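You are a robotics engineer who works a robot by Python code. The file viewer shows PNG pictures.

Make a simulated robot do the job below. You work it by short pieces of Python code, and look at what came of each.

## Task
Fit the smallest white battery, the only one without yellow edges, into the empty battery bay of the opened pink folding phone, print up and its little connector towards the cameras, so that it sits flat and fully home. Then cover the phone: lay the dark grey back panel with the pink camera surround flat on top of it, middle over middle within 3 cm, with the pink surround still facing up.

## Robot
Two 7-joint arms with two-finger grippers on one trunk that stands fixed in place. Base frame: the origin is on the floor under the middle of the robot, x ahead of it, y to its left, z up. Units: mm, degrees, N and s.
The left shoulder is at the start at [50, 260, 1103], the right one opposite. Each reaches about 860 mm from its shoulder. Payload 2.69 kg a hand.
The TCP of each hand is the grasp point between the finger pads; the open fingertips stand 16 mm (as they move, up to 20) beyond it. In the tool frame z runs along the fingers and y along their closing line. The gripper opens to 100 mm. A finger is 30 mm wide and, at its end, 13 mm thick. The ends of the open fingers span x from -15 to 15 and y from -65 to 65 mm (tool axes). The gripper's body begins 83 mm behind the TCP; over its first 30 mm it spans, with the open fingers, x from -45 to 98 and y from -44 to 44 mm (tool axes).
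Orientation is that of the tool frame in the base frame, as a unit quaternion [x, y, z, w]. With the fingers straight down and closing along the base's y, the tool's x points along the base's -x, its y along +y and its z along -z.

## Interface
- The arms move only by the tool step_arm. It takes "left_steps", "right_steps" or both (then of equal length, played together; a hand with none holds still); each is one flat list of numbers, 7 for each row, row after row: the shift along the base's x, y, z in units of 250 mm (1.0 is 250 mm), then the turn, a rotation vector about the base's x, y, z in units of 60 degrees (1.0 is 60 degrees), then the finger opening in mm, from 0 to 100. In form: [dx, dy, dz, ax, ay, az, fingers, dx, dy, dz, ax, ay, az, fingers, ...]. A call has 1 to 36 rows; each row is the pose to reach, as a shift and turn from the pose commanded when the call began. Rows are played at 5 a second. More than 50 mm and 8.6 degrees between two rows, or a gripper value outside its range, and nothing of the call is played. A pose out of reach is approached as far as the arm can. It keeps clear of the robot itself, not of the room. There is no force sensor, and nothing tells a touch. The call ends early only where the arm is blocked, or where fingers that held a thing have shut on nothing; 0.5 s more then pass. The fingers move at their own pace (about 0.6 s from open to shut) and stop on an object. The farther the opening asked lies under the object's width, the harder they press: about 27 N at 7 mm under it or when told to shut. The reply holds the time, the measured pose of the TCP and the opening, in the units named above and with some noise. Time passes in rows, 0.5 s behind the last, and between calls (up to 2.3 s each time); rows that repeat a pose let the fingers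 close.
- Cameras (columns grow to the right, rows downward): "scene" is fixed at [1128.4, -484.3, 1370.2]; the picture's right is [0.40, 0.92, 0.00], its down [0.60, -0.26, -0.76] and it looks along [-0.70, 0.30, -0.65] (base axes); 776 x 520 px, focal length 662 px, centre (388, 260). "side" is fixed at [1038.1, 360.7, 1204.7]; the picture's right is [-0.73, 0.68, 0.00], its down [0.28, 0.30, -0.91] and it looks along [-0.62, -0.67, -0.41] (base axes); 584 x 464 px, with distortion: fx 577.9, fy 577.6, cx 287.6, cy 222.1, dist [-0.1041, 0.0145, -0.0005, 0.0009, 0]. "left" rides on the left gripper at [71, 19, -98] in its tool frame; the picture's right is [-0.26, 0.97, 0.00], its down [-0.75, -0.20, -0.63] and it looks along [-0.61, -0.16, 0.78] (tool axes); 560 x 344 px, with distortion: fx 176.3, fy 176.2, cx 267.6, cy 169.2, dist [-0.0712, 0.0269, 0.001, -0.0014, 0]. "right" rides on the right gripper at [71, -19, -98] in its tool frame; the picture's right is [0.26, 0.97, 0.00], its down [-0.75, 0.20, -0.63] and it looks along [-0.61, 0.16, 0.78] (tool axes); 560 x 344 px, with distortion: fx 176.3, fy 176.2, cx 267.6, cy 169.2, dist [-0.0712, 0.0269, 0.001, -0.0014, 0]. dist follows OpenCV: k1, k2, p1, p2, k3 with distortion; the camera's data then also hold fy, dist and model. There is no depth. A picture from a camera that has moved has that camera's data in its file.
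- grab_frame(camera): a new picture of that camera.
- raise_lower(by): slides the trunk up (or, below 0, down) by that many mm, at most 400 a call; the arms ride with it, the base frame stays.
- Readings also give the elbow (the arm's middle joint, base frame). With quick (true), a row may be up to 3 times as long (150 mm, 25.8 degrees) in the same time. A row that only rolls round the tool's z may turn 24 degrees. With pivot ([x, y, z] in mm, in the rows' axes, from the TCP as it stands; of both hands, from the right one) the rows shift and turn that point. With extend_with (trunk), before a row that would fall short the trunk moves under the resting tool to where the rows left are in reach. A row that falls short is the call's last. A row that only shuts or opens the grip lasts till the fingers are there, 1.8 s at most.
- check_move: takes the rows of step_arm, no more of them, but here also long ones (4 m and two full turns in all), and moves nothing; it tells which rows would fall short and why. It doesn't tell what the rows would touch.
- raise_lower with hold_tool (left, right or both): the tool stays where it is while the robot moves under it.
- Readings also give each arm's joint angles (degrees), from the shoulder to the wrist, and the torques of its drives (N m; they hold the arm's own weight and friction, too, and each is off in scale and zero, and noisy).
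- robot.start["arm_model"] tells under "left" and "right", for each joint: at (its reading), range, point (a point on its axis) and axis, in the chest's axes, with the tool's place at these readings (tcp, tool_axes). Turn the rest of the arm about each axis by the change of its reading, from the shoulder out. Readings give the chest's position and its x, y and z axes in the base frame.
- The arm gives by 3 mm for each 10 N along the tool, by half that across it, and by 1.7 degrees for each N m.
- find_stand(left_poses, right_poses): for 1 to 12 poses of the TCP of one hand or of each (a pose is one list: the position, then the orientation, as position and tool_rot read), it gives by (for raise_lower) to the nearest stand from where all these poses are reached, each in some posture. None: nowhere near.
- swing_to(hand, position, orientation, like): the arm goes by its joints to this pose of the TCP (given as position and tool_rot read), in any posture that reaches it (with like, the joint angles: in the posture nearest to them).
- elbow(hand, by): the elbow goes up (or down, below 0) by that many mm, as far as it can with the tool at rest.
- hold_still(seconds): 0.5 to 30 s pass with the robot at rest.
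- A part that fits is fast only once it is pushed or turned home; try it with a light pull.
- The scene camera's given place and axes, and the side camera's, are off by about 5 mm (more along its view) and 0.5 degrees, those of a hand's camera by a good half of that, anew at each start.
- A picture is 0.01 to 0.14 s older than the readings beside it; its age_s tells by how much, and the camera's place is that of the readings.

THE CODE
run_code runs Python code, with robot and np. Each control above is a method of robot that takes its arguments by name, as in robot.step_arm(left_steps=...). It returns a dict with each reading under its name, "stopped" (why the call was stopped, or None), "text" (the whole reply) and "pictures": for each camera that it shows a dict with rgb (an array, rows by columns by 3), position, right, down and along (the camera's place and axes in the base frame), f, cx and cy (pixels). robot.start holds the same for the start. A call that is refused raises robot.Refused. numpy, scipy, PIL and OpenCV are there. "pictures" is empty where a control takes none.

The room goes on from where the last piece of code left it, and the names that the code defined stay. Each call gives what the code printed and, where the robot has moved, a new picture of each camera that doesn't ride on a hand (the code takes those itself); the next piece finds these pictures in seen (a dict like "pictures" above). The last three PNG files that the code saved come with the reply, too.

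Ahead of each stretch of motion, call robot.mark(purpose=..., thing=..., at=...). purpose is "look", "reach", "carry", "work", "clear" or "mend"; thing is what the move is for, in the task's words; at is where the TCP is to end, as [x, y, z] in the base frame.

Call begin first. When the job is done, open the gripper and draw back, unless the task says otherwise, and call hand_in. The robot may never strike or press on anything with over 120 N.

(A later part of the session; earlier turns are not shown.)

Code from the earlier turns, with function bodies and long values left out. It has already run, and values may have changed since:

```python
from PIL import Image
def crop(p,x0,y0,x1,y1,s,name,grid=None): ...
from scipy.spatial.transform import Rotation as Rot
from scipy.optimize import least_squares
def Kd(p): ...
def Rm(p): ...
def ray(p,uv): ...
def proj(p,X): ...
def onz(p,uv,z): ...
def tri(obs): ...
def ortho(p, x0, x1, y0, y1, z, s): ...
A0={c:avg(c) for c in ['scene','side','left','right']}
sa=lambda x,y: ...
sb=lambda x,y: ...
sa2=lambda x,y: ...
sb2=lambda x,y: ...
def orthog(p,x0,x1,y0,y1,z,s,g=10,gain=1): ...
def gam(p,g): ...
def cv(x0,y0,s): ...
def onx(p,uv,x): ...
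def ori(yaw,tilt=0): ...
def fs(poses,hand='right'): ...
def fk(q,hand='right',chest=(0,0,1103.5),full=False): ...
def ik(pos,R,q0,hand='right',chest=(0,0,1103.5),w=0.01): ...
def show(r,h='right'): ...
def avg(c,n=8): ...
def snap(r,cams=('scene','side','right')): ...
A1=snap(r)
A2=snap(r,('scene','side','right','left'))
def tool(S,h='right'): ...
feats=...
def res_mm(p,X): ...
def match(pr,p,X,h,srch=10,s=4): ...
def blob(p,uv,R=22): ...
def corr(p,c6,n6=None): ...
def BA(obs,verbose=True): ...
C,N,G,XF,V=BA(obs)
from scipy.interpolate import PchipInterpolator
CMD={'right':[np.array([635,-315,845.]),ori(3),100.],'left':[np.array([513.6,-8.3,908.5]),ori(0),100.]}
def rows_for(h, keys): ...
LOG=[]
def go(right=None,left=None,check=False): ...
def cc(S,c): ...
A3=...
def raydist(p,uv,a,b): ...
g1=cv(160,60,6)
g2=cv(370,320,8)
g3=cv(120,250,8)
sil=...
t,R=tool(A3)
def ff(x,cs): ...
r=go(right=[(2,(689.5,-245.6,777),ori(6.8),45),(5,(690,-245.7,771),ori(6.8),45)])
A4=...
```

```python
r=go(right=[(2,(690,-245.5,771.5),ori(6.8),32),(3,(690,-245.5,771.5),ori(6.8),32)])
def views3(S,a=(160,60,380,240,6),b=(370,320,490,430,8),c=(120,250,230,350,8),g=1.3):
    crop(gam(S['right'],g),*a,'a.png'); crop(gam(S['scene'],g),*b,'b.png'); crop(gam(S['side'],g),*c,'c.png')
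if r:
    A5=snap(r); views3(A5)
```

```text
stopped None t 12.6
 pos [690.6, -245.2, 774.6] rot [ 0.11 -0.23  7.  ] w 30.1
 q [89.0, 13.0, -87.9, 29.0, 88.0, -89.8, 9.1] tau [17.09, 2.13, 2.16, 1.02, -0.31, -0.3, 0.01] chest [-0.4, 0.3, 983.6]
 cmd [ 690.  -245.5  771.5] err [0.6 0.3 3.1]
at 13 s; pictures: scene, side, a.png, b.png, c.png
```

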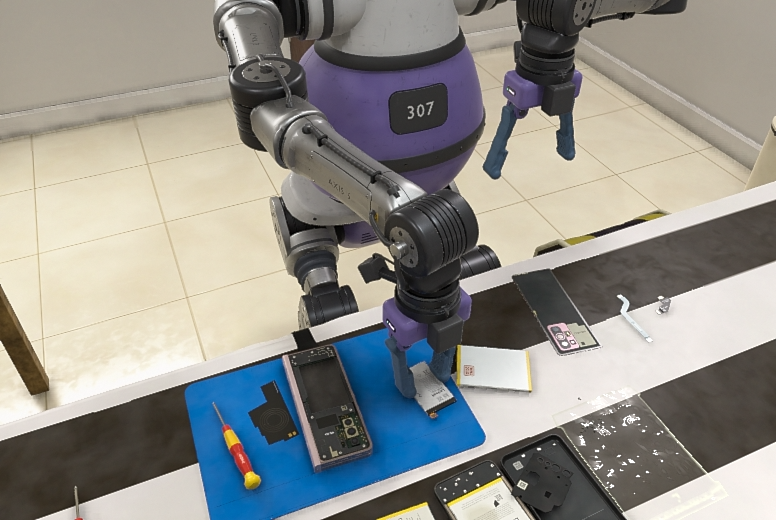

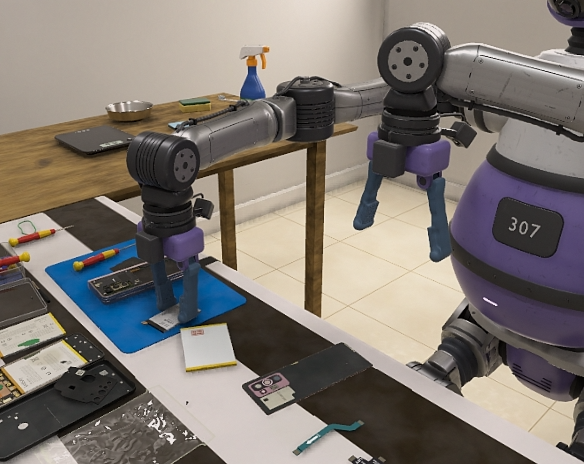

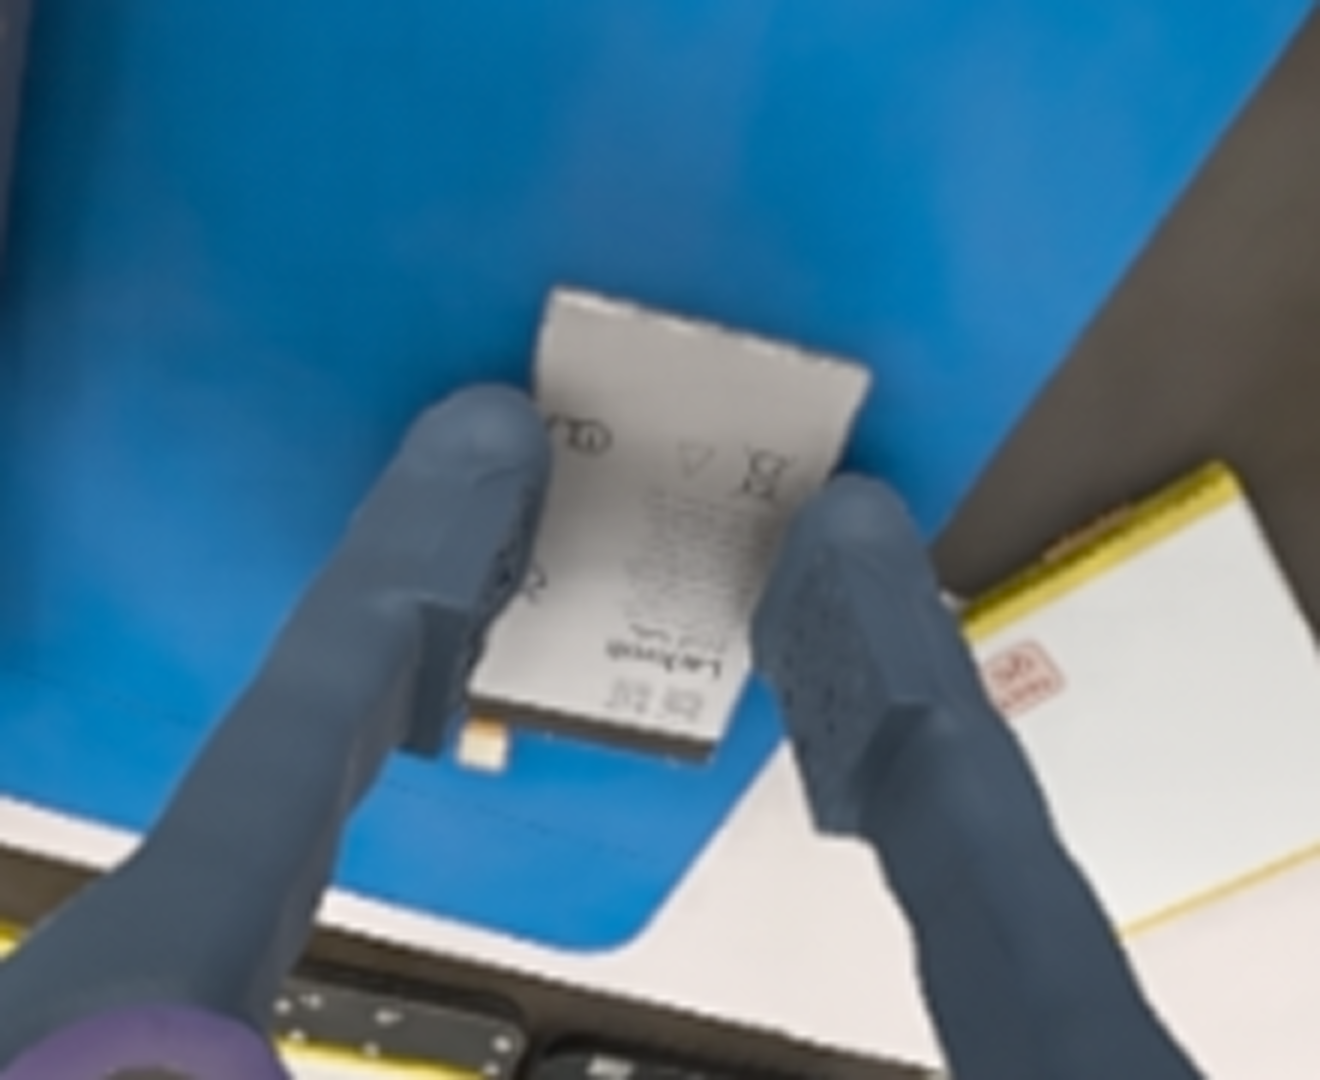

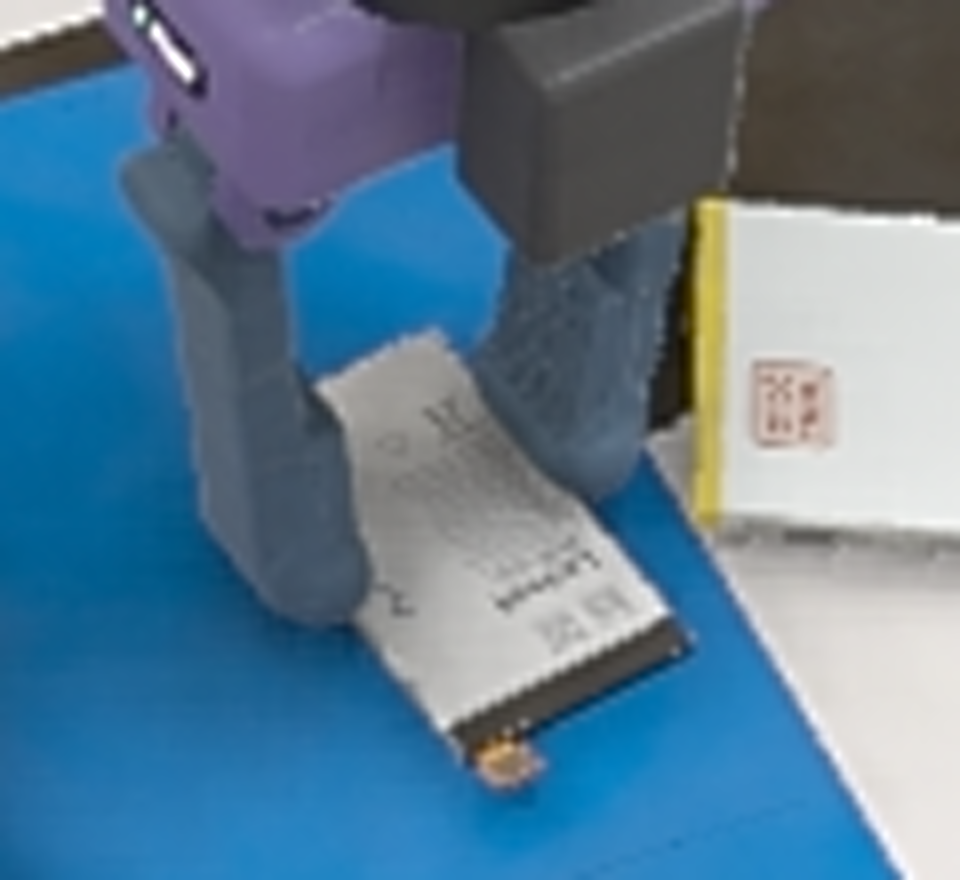

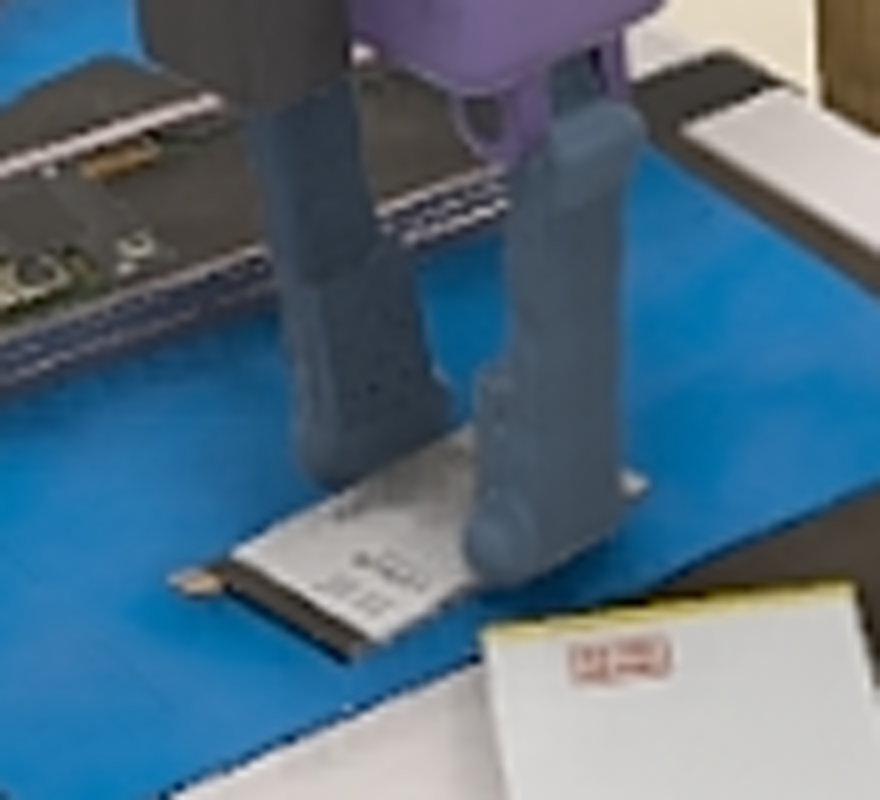

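```python
robot.mark(purpose='mend',thing='smallest white battery',at=[690,-245.5,770])
r=go(right=[(1,(690,-245.5,771.5),ori(6.8),43),(4,(690.5,-245.5,765),ori(6.8),43)])
if r:
    A6=snap(r); views3(A6)
```

```text
stopped None t 13.9
 pos [689.9, -246.0, 771.6] rot [ 0.11 -0.34  6.77] w 42.6
 q [88.7, 12.9, -87.8, 28.6, 87.8, -89.6, 8.9] tau [14.24, 1.38, 2.01, 0.17, -0.47, 1.08, -0.1] chest [-1.4, 0.0, 985.2]
 cmd [ 690.5 -245.5  765. ] err [-0.6 -0.5  6.6]
at 14 s; pictures: scene, side, a.png, b.png, c.png
```

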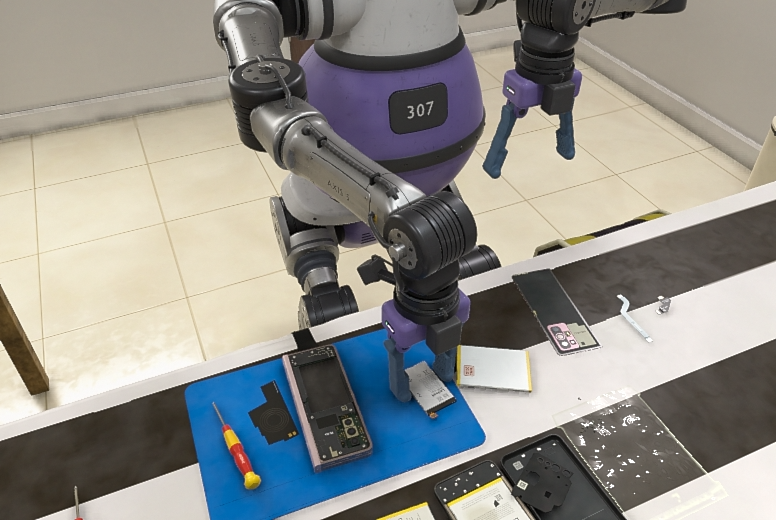

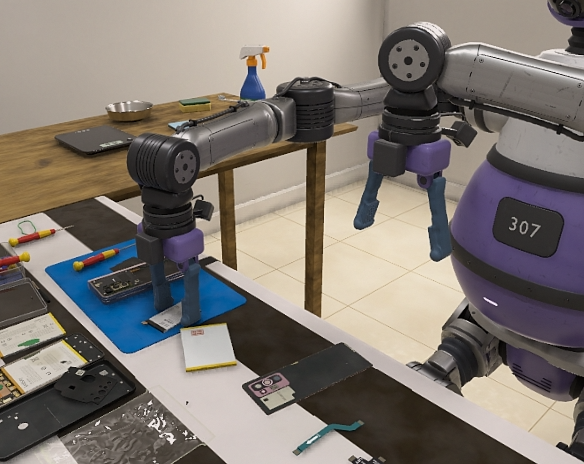

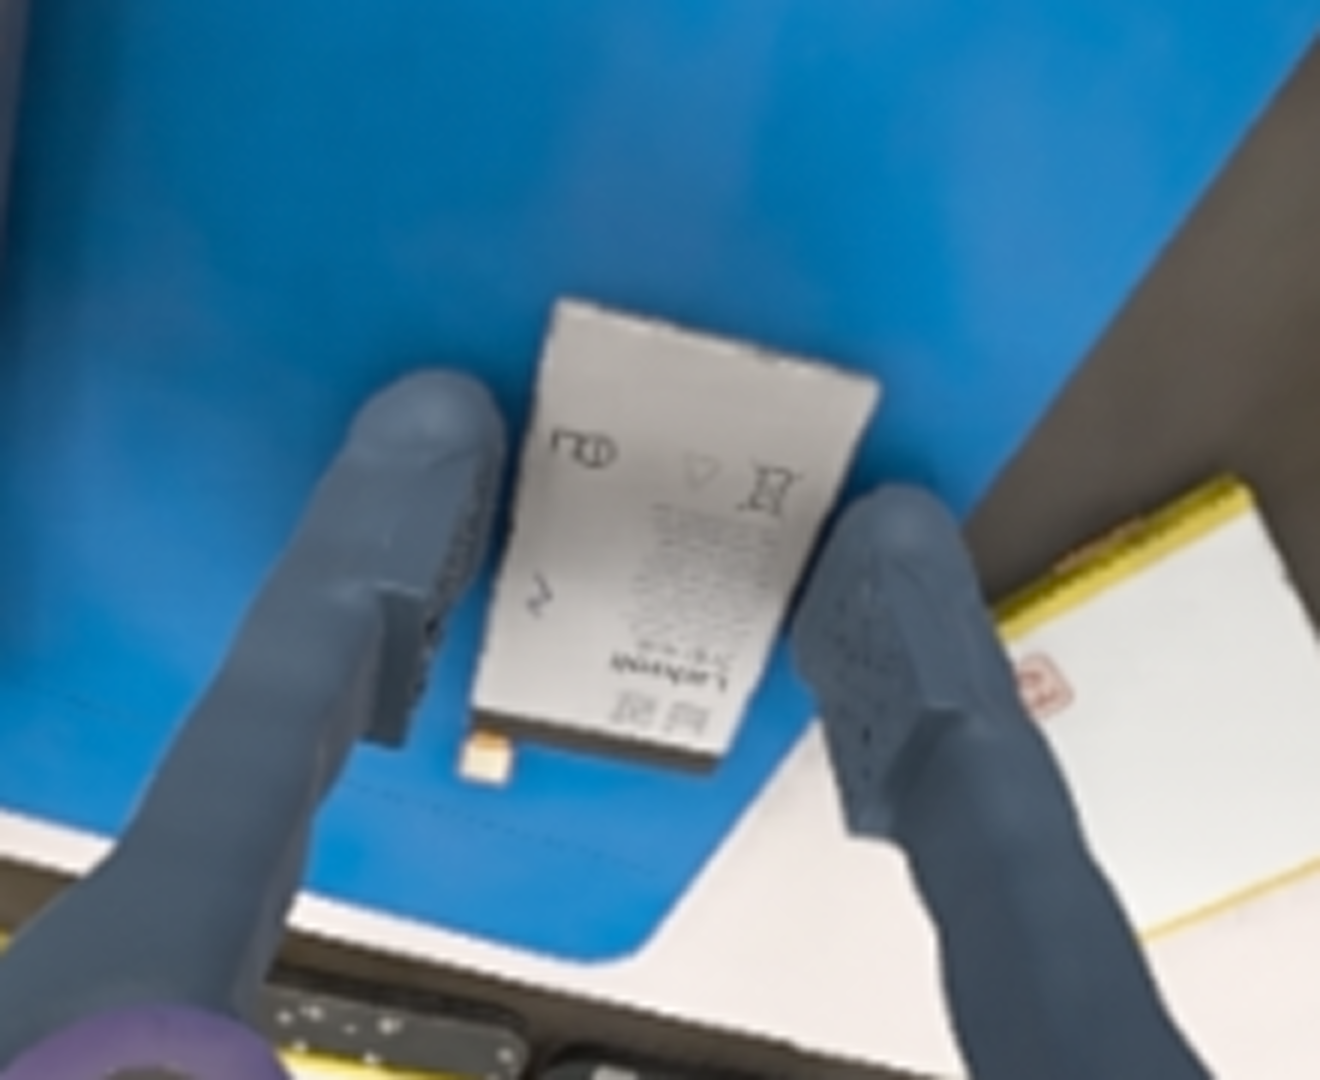

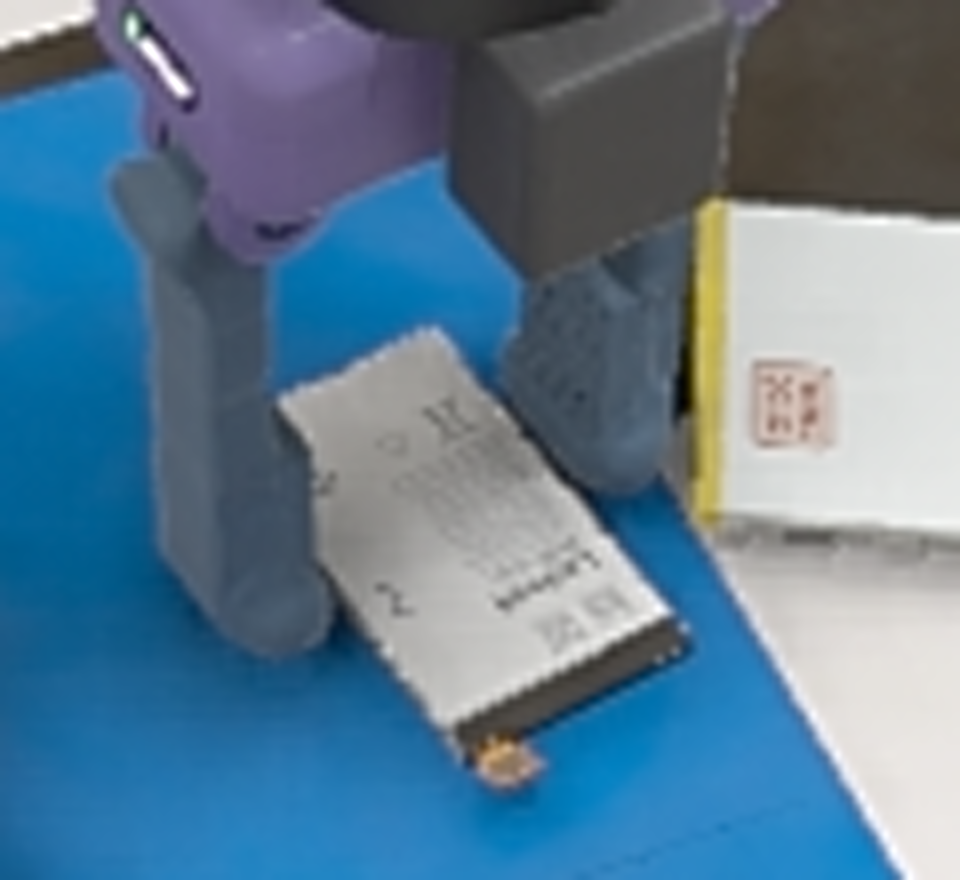

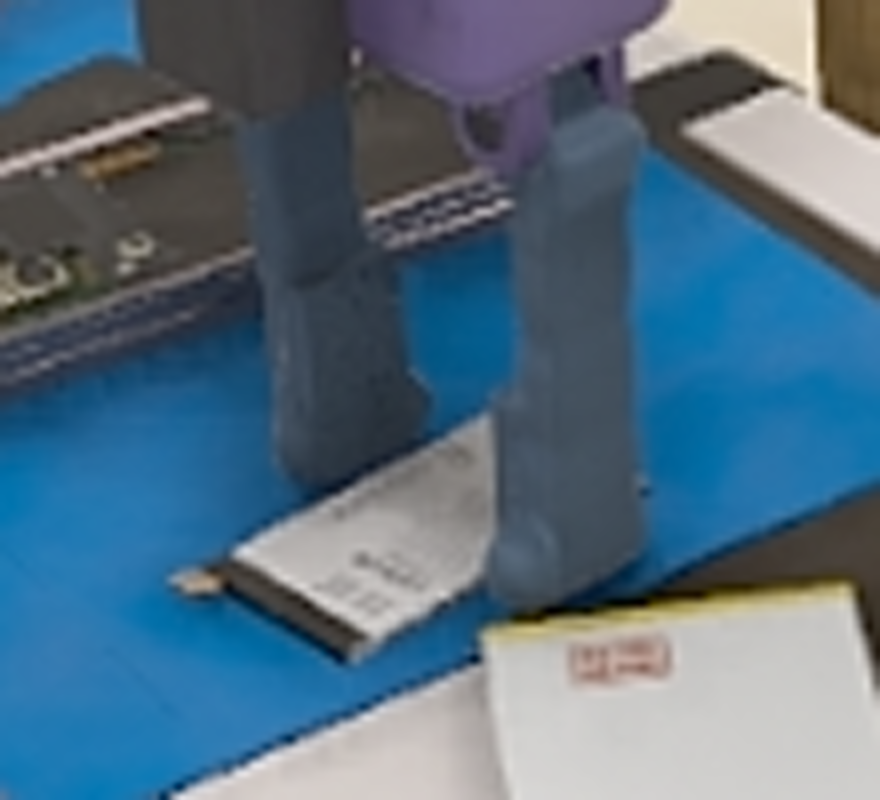

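```python
r=go(right=[(1,(690.5,-245.5,765),ori(6.8),35),(4,(690.5,-245.7,771),ori(6.8),35)])
if r:
    A7=snap(r); views3(A7)
```

```text
stopped None t 15.1
 pos [689.6, -246.3, 773.4] rot [0.23 0.   6.88] w 33.3
 q [88.9, 12.3, -87.5, 27.4, 87.8, -90.1, 8.2] tau [19.21, 2.12, 3.06, 1.0, -0.21, -0.12, -0.02] chest [-0.8, -0.5, 984.5]
 cmd [ 690.5 -245.7  771. ] err [-0.9 -0.6  2.4]
at 15 s; pictures: scene, side, a.png, b.png, c.png
```

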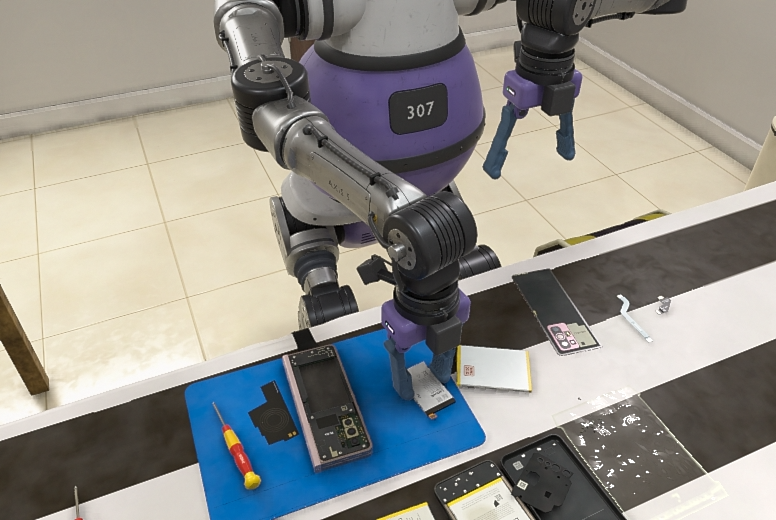

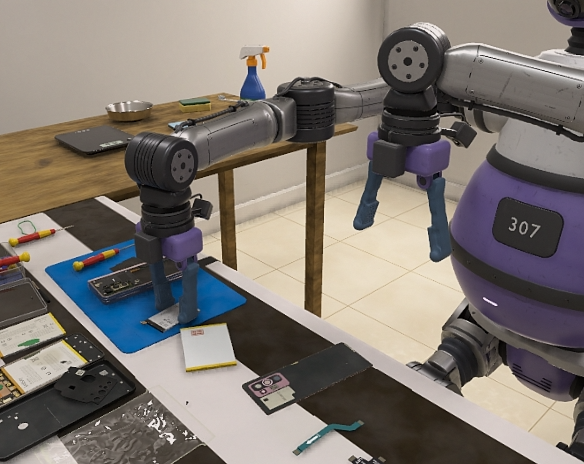

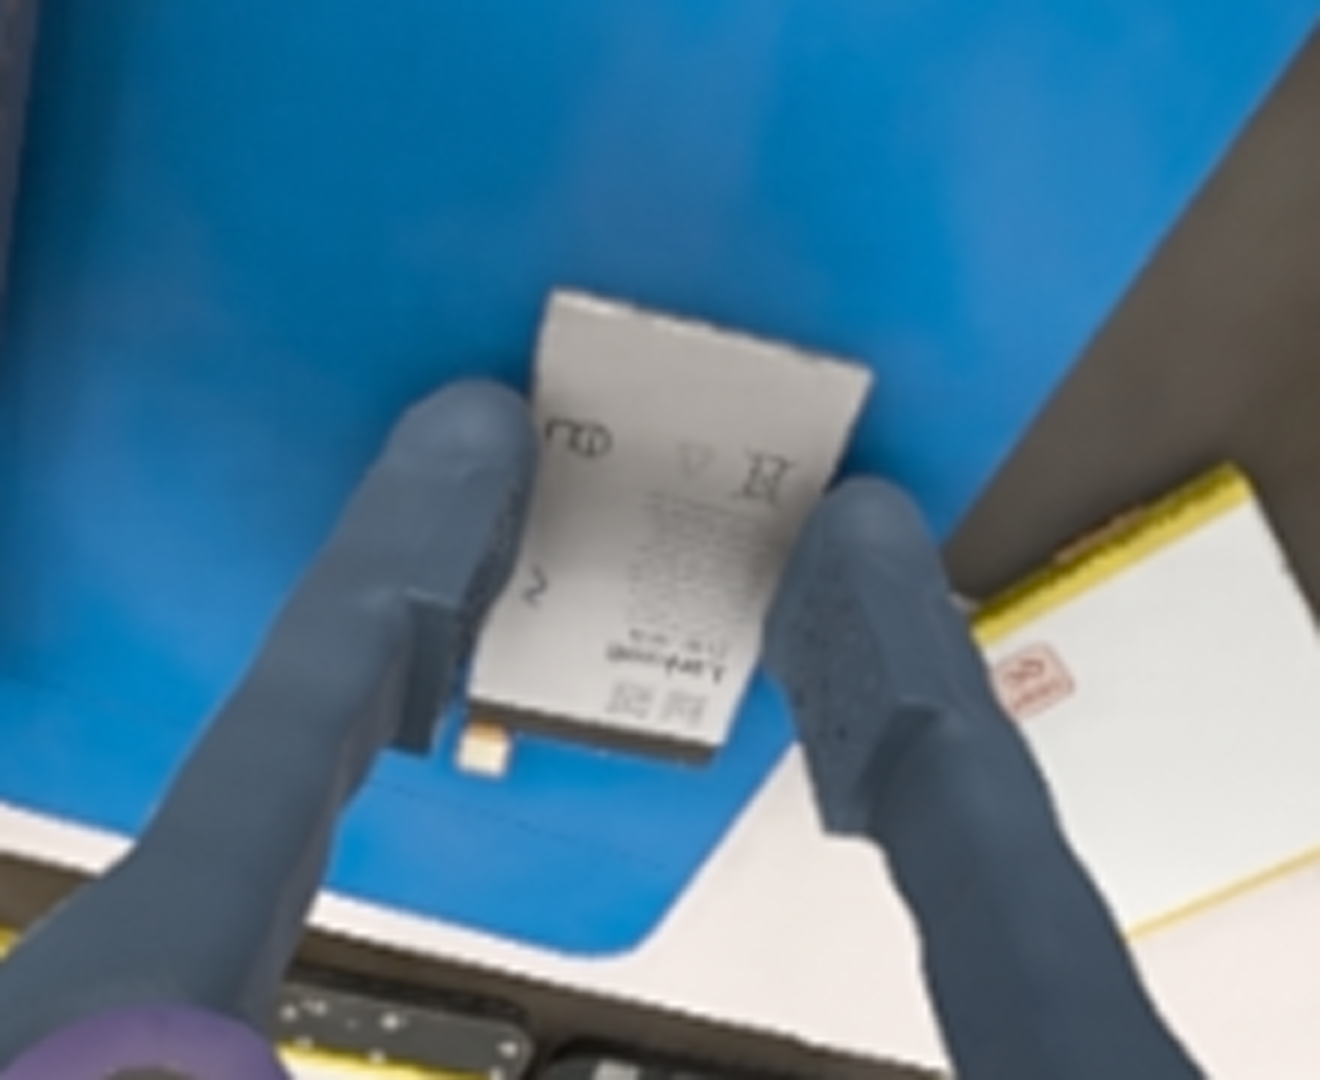

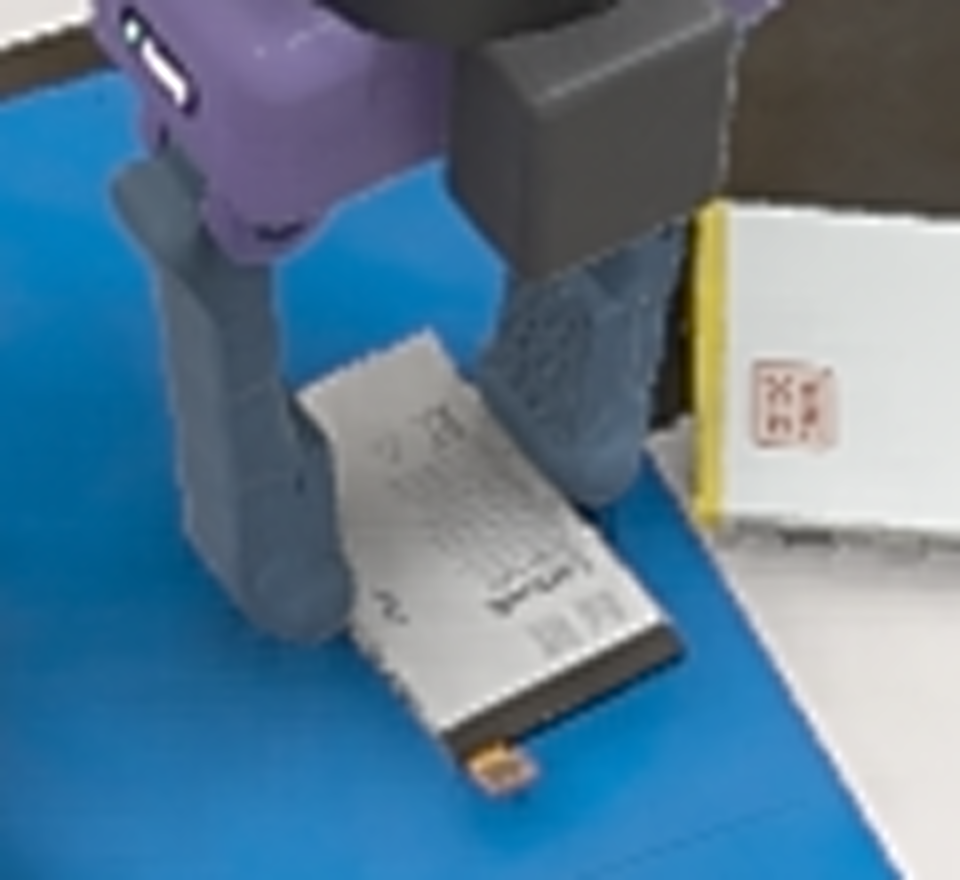

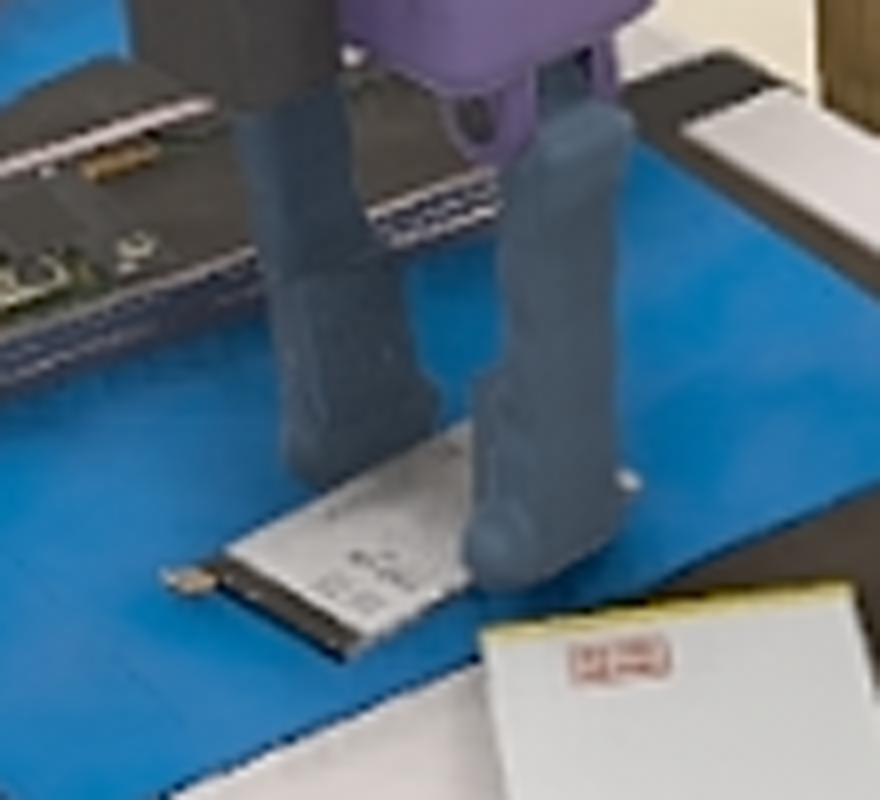

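```python
from scipy.ndimage import map_coordinates, gaussian_filter
def toolcam(S,h='right'):
    p=cc(S,h); t,R=tool(S,h); q=dict(p); q['position']=R.inv().apply(p['position']-t)
    for k in ['right','down','along']: q[k]=R.inv().apply(p[k])
    return q
def hp(S,c,s1=.7,s2=5):
    g=np.log(S[c]['f32']+20); return gaussian_filter(g,(s1,s1,0))-gaussian_filter(g,(s2,s2,0))
def samp(im,uv): return np.stack([map_coordinates(im[...,k],[uv[:,1],uv[:,0]],order=1,mode='nearest') for k in range(im.shape[2])],1)
def grid(x0,x1,y0,y1,z,d=1):
    X,Y=np.meshgrid(np.arange(x0,x1,d),np.arange(y0,y1,d)); return np.c_[X.ravel(),Y.ravel(),np.full(X.size,z)]
PW=np.vstack([grid(570,660,-300,-165,748.5,1.5),grid(765,805,-262,-215,748,1.5),grid(640,700,-170,-110,752.5,2),grid(600,700,-390,-325,764,1.5)])
ref=samp(hp(A4,'right'),proj(cc(A4,'right'),PW)); uv0=proj(cc(A4,'right'),PW); ok=(uv0[:,0]>15)&(uv0[:,1]>15)&(uv0[:,0]<545)
for n,S in [('A3',A3),('A4',A4),('A5',A5),('A6',A6),('A7',A7)]:
    im=hp(S,'right'); p=cc(S,'right'); t,R=tool(S); tip=t+R.apply([0,0,20])
    def f(x):
        Q=Rot.from_rotvec(np.radians(-x[3:])).apply(PW-tip-x[:3])+tip
        return (samp(im,proj(p,Q))-ref)[ok].ravel()
    s=least_squares(f,np.zeros(6),loss='soft_l1',f_scale=.05,diff_step=None,x_scale=[1,1,1,.3,.3,.3]); print(n,t,S['r']['right_width'],'true-ish',t+s.x[:3],s.x[3:],np.std(s.fun))
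```

```text
A3 [ 689.1 -244.7  778.1] 53.1 true-ish [ 688.19 -243.33  778.01] [-0.03  0.19 -0.01] 0.01690878
A4 [ 689.3 -246.5  772.9] 45.2 true-ish [ 689.3 -246.5  772.9] [0. 0. 0.] 0.0
A5 [ 690.6 -245.2  774.6] 30.1 true-ish [ 689.61 -244.89  774.52] [-0.13  0.24  0.02] 0.014329696
A6 [ 689.9 -246.   771.6] 42.6 true-ish [ 688.71 -246.49  770.46] [ 0.01  0.15 -0.02] 0.009496112
A7 [ 689.6 -246.3  773.4] 33.3 true-ish [ 688.2  -245.04  772.69] [-0.    0.11  0.03] 0.013867833
at 15 s; pictures: none, as the robot has not moved
```

```python
for n,S in [('A0',A0),('A1',A1),('A2',A2),('A3',A3),('A4',A4),('A5',A5),('A6',A6),('A7',A7)]:
    q=toolcam(S); print(n,q['position'],np.round(q['along'],4).tolist())
a=A4['right']['f32'].mean(2); b=A6['right']['f32'].mean(2); c=A7['right']['f32'].mean(2)
crop(np.dstack([a,b,b]).astype(np.uint8),0,0,560,344,3,'a.png')
crop(np.dstack([a,c,c]).astype(np.uint8),0,0,560,344,3,'b.png')
```

```text
A0 [ 71.9 -20.2 -99.1] [-0.6107, 0.1585, 0.7758]
A1 [ 74.72 -20.31 -98.88] [-0.6118, 0.1599, 0.7747]
A2 [ 73.23 -20.79 -99.98] [-0.6115, 0.1618, 0.7745]
A3 [ 73.94 -21.57 -97.99] [-0.6098, 0.1614, 0.776]
A4 [ 73.54 -19.1  -98.09] [-0.6081, 0.1608, 0.7774]
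A5 [ 74.11 -19.43 -98.53] [-0.6101, 0.1572, 0.7765]
A6 [  73.25  -19.1  -100.17] [-0.609, 0.1595, 0.777]
A7 [ 72.24 -21.14 -99.39] [-0.6097, 0.159, 0.7765]
at 15 s; pictures: a.png, b.png
```

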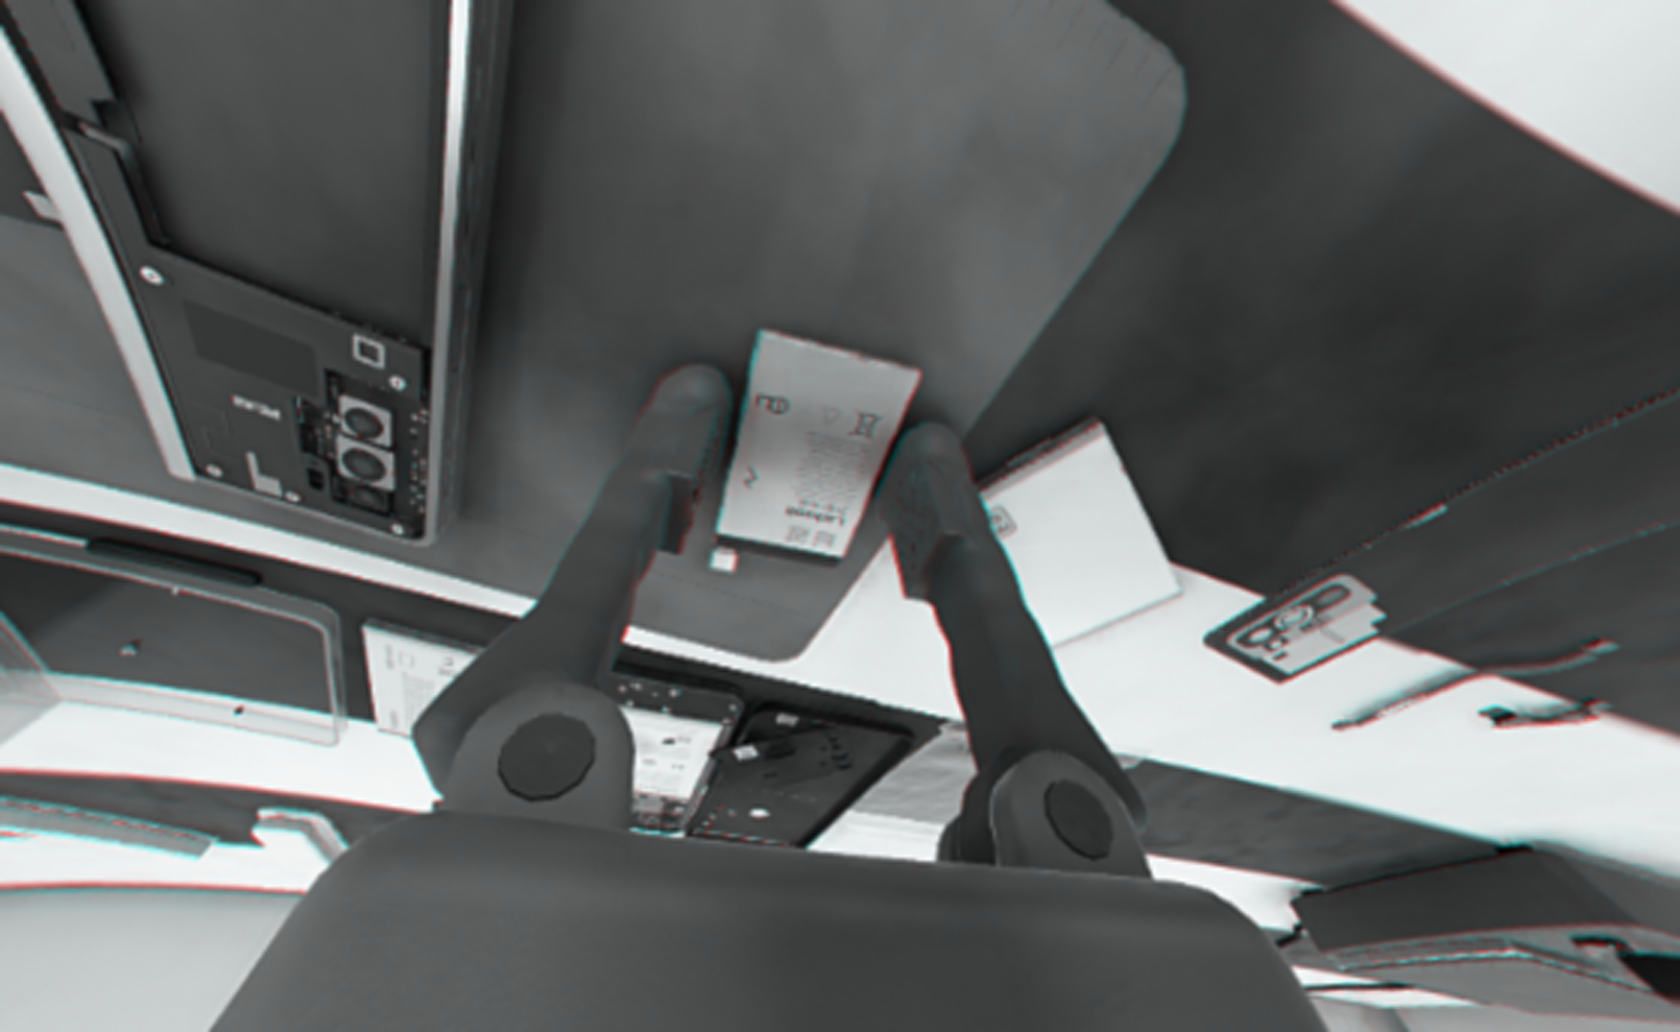

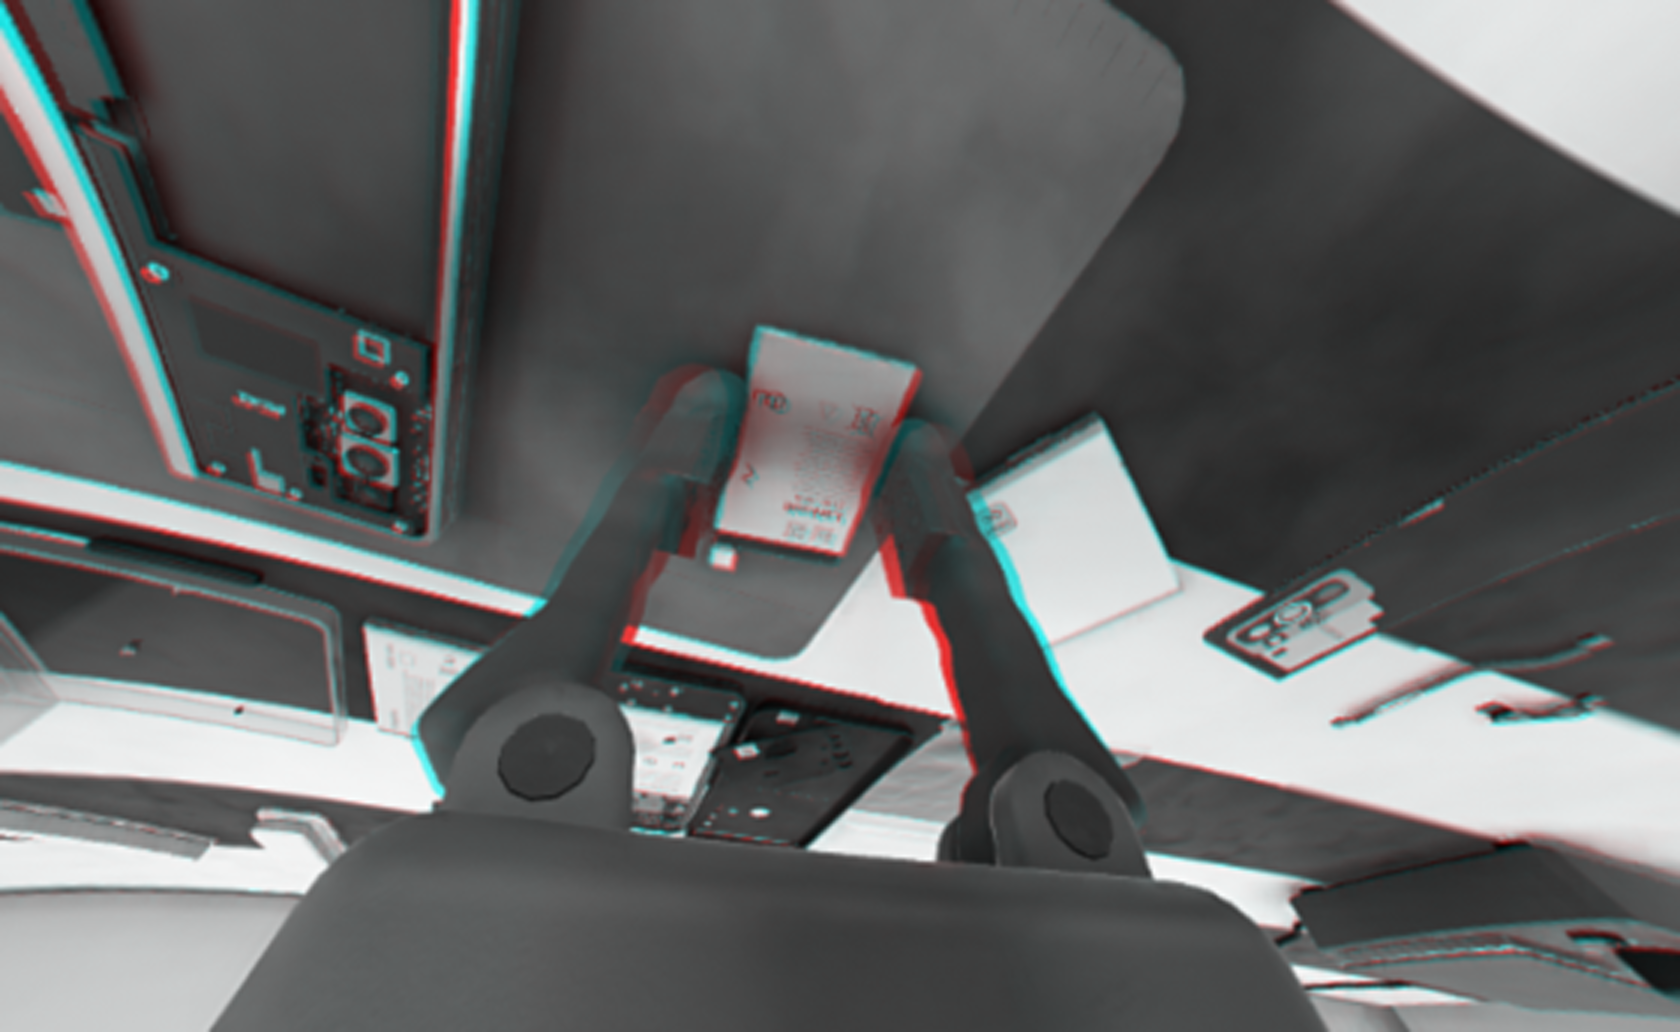

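```python
# fixed hand-camera pose in the tool frame (mean of all snapshots)
qs=[toolcam(S) for S in [A0,A1,A2,A3,A4,A5,A6,A7]]
TC={k:np.mean([q[k] for q in qs],0) for k in ['position','right','down','along']}; print(TC['position'])
def tcam(S): q=dict(S['right']); q.update(TC); return q
def edge_pts(p,g,a,b,n,ts,w=2.0,sign=1):
    # a,b: ends (3D); n: outward normal; find the strongest step along n
    out=[]
    for t in ts:
        c=a+(b-a)*t; d=np.linspace(-w,w,41); uv=proj(p,c+d[:,None]*n)
        v=map_coordinates(g,[uv[:,1],uv[:,0]],order=3); dv=-sign*np.gradient(v); i=dv.argmax()
        m=np.clip(dv-dv.max()*.4,0,None)*(abs(np.arange(41)-i)<12)
        if m.sum()>0: out.append(proj(p,c+n*(m@d/m.sum())))
    return np.array(out)
BL,BW=62.9,38.9
def batfit(p,x0,free=range(6),size=None,it=3,side_ts=np.r_[np.linspace(.04,.2,8),np.linspace(.82,.96,8)],flip=1):
    # battery frame: origin at the middle of the white top, u towards the connector; x = position + rotvec(deg)
    L,W=size or (BL,BW); g=gaussian_filter(p['f32'][...,0],.5); x=np.array(x0,float); free=list(free)
    E=[((-L/2,-W/2),(-L/2,W/2),(-1,0),np.linspace(.08,.92,20)),((L/2,-W/2),(L/2,W/2),(1,0),np.linspace(.08,.92,20)),((-L/2,-W/2),(L/2,-W/2),(0,-1),side_ts),((-L/2,W/2),(L/2,W/2),(0,1),side_ts)]
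    def T(x,v,o=1): return Rot.from_rotvec(np.radians(x[3:])).apply([*v,0])+o*x[:3]
    for k in range(it):
        P=[ray(p,edge_pts(p,g,T(x,a),T(x,b),T(x,n,0),ts,w=3.5 if k==0 else 2)) for a,b,n,ts in E]
        def f(y):
            z=x.copy(); z[free]=y; out=[]
            for (a,b,n,ts),v in zip(E,P):
                m=np.cross(T(z,a)-p['position'],T(z,b)-p['position']); out.append(v@m/np.linalg.norm(m)*p['f'])
            return np.concatenate(out)
        s=least_squares(f,x[free],loss='soft_l1',f_scale=.3); x[free]=s.x
    return x,np.std(s.fun)
for n,S,z in [('A3',A3,22),('A4',A4,17),('A5',A5,19),('A6',A6,17),('A7',A7,18)]:
    print(n,*batfit(tcam(S),[-3,0,z+4,0,0,0]),*batfit(tcam(S),[-3,0,z+4,0,0,0],free=[0,1,2,5]))
```

```text
[ 73.37 -20.2  -99.02]
A3 [-2.69 -0.07 22.48 -0.13 -0.42 -0.27] 0.12711027087697088 [-2.48 -0.13 22.09  0.    0.   -0.32] 0.1421756289008908
A4 [-1.66  0.75 17.1   0.4  -0.15 -0.28] 0.10743398886376025 [-1.62  0.72 17.01  0.    0.   -0.34] 0.11916101551623946
A5 [-1.66 -0.64 19.7  -0.36 -0.4  -0.71] 0.31531944349996593 [-1.45 -0.7  19.3   0.    0.   -0.71] 0.32787752005216847
A6 [-1.66 -0.03 16.67  0.01  0.06 -0.53] 0.1261390786106682 [-1.69 -0.02 16.73  0.    0.   -0.52] 0.12628405111825924
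A7 [-1.31 -0.77 18.37  0.18 -0.33 -0.6 ] 0.12840580366277624 [-1.17 -0.82 18.1   0.    0.   -0.66] 0.14600818658730574
at 15 s; pictures: none, as the robot has not moved
```

```python
robot.mark(purpose='work',thing='smallest white battery',at=[554,-247,771])
r=go(right=[(1,(689.5,-245.9,769.5),ori(6.8),35),(5,(660,-247,769.5),ori(4.5),35)])
if r:
    A8=snap(r); views3(A8,b=(360,310,480,420,8),c=(130,240,240,340,8)); print(*batfit(tcam(A8),[-2,0,18,0,0,0]))
```

```text
stopped None t 16.5
 pos [661.9, -247.4, 773.1] rot [-0.23 -0.34  4.7 ] w 36.0
 q [89.8, 22.3, -90.6, 47.8, 90.0, -89.2, 20.8] tau [17.08, 2.02, 4.31, 0.7, 0.16, -0.61, 0.01] chest [-0.7, 0.1, 981.9]
 cmd [ 660.  -247.   769.5] err [ 1.9 -0.4  3.6]
[-3.7  -1.2  18.37 -0.09 -0.25 -0.57] 0.12620933526736083
at 16 s; pictures: scene, side, a.png, b.png, c.png
```

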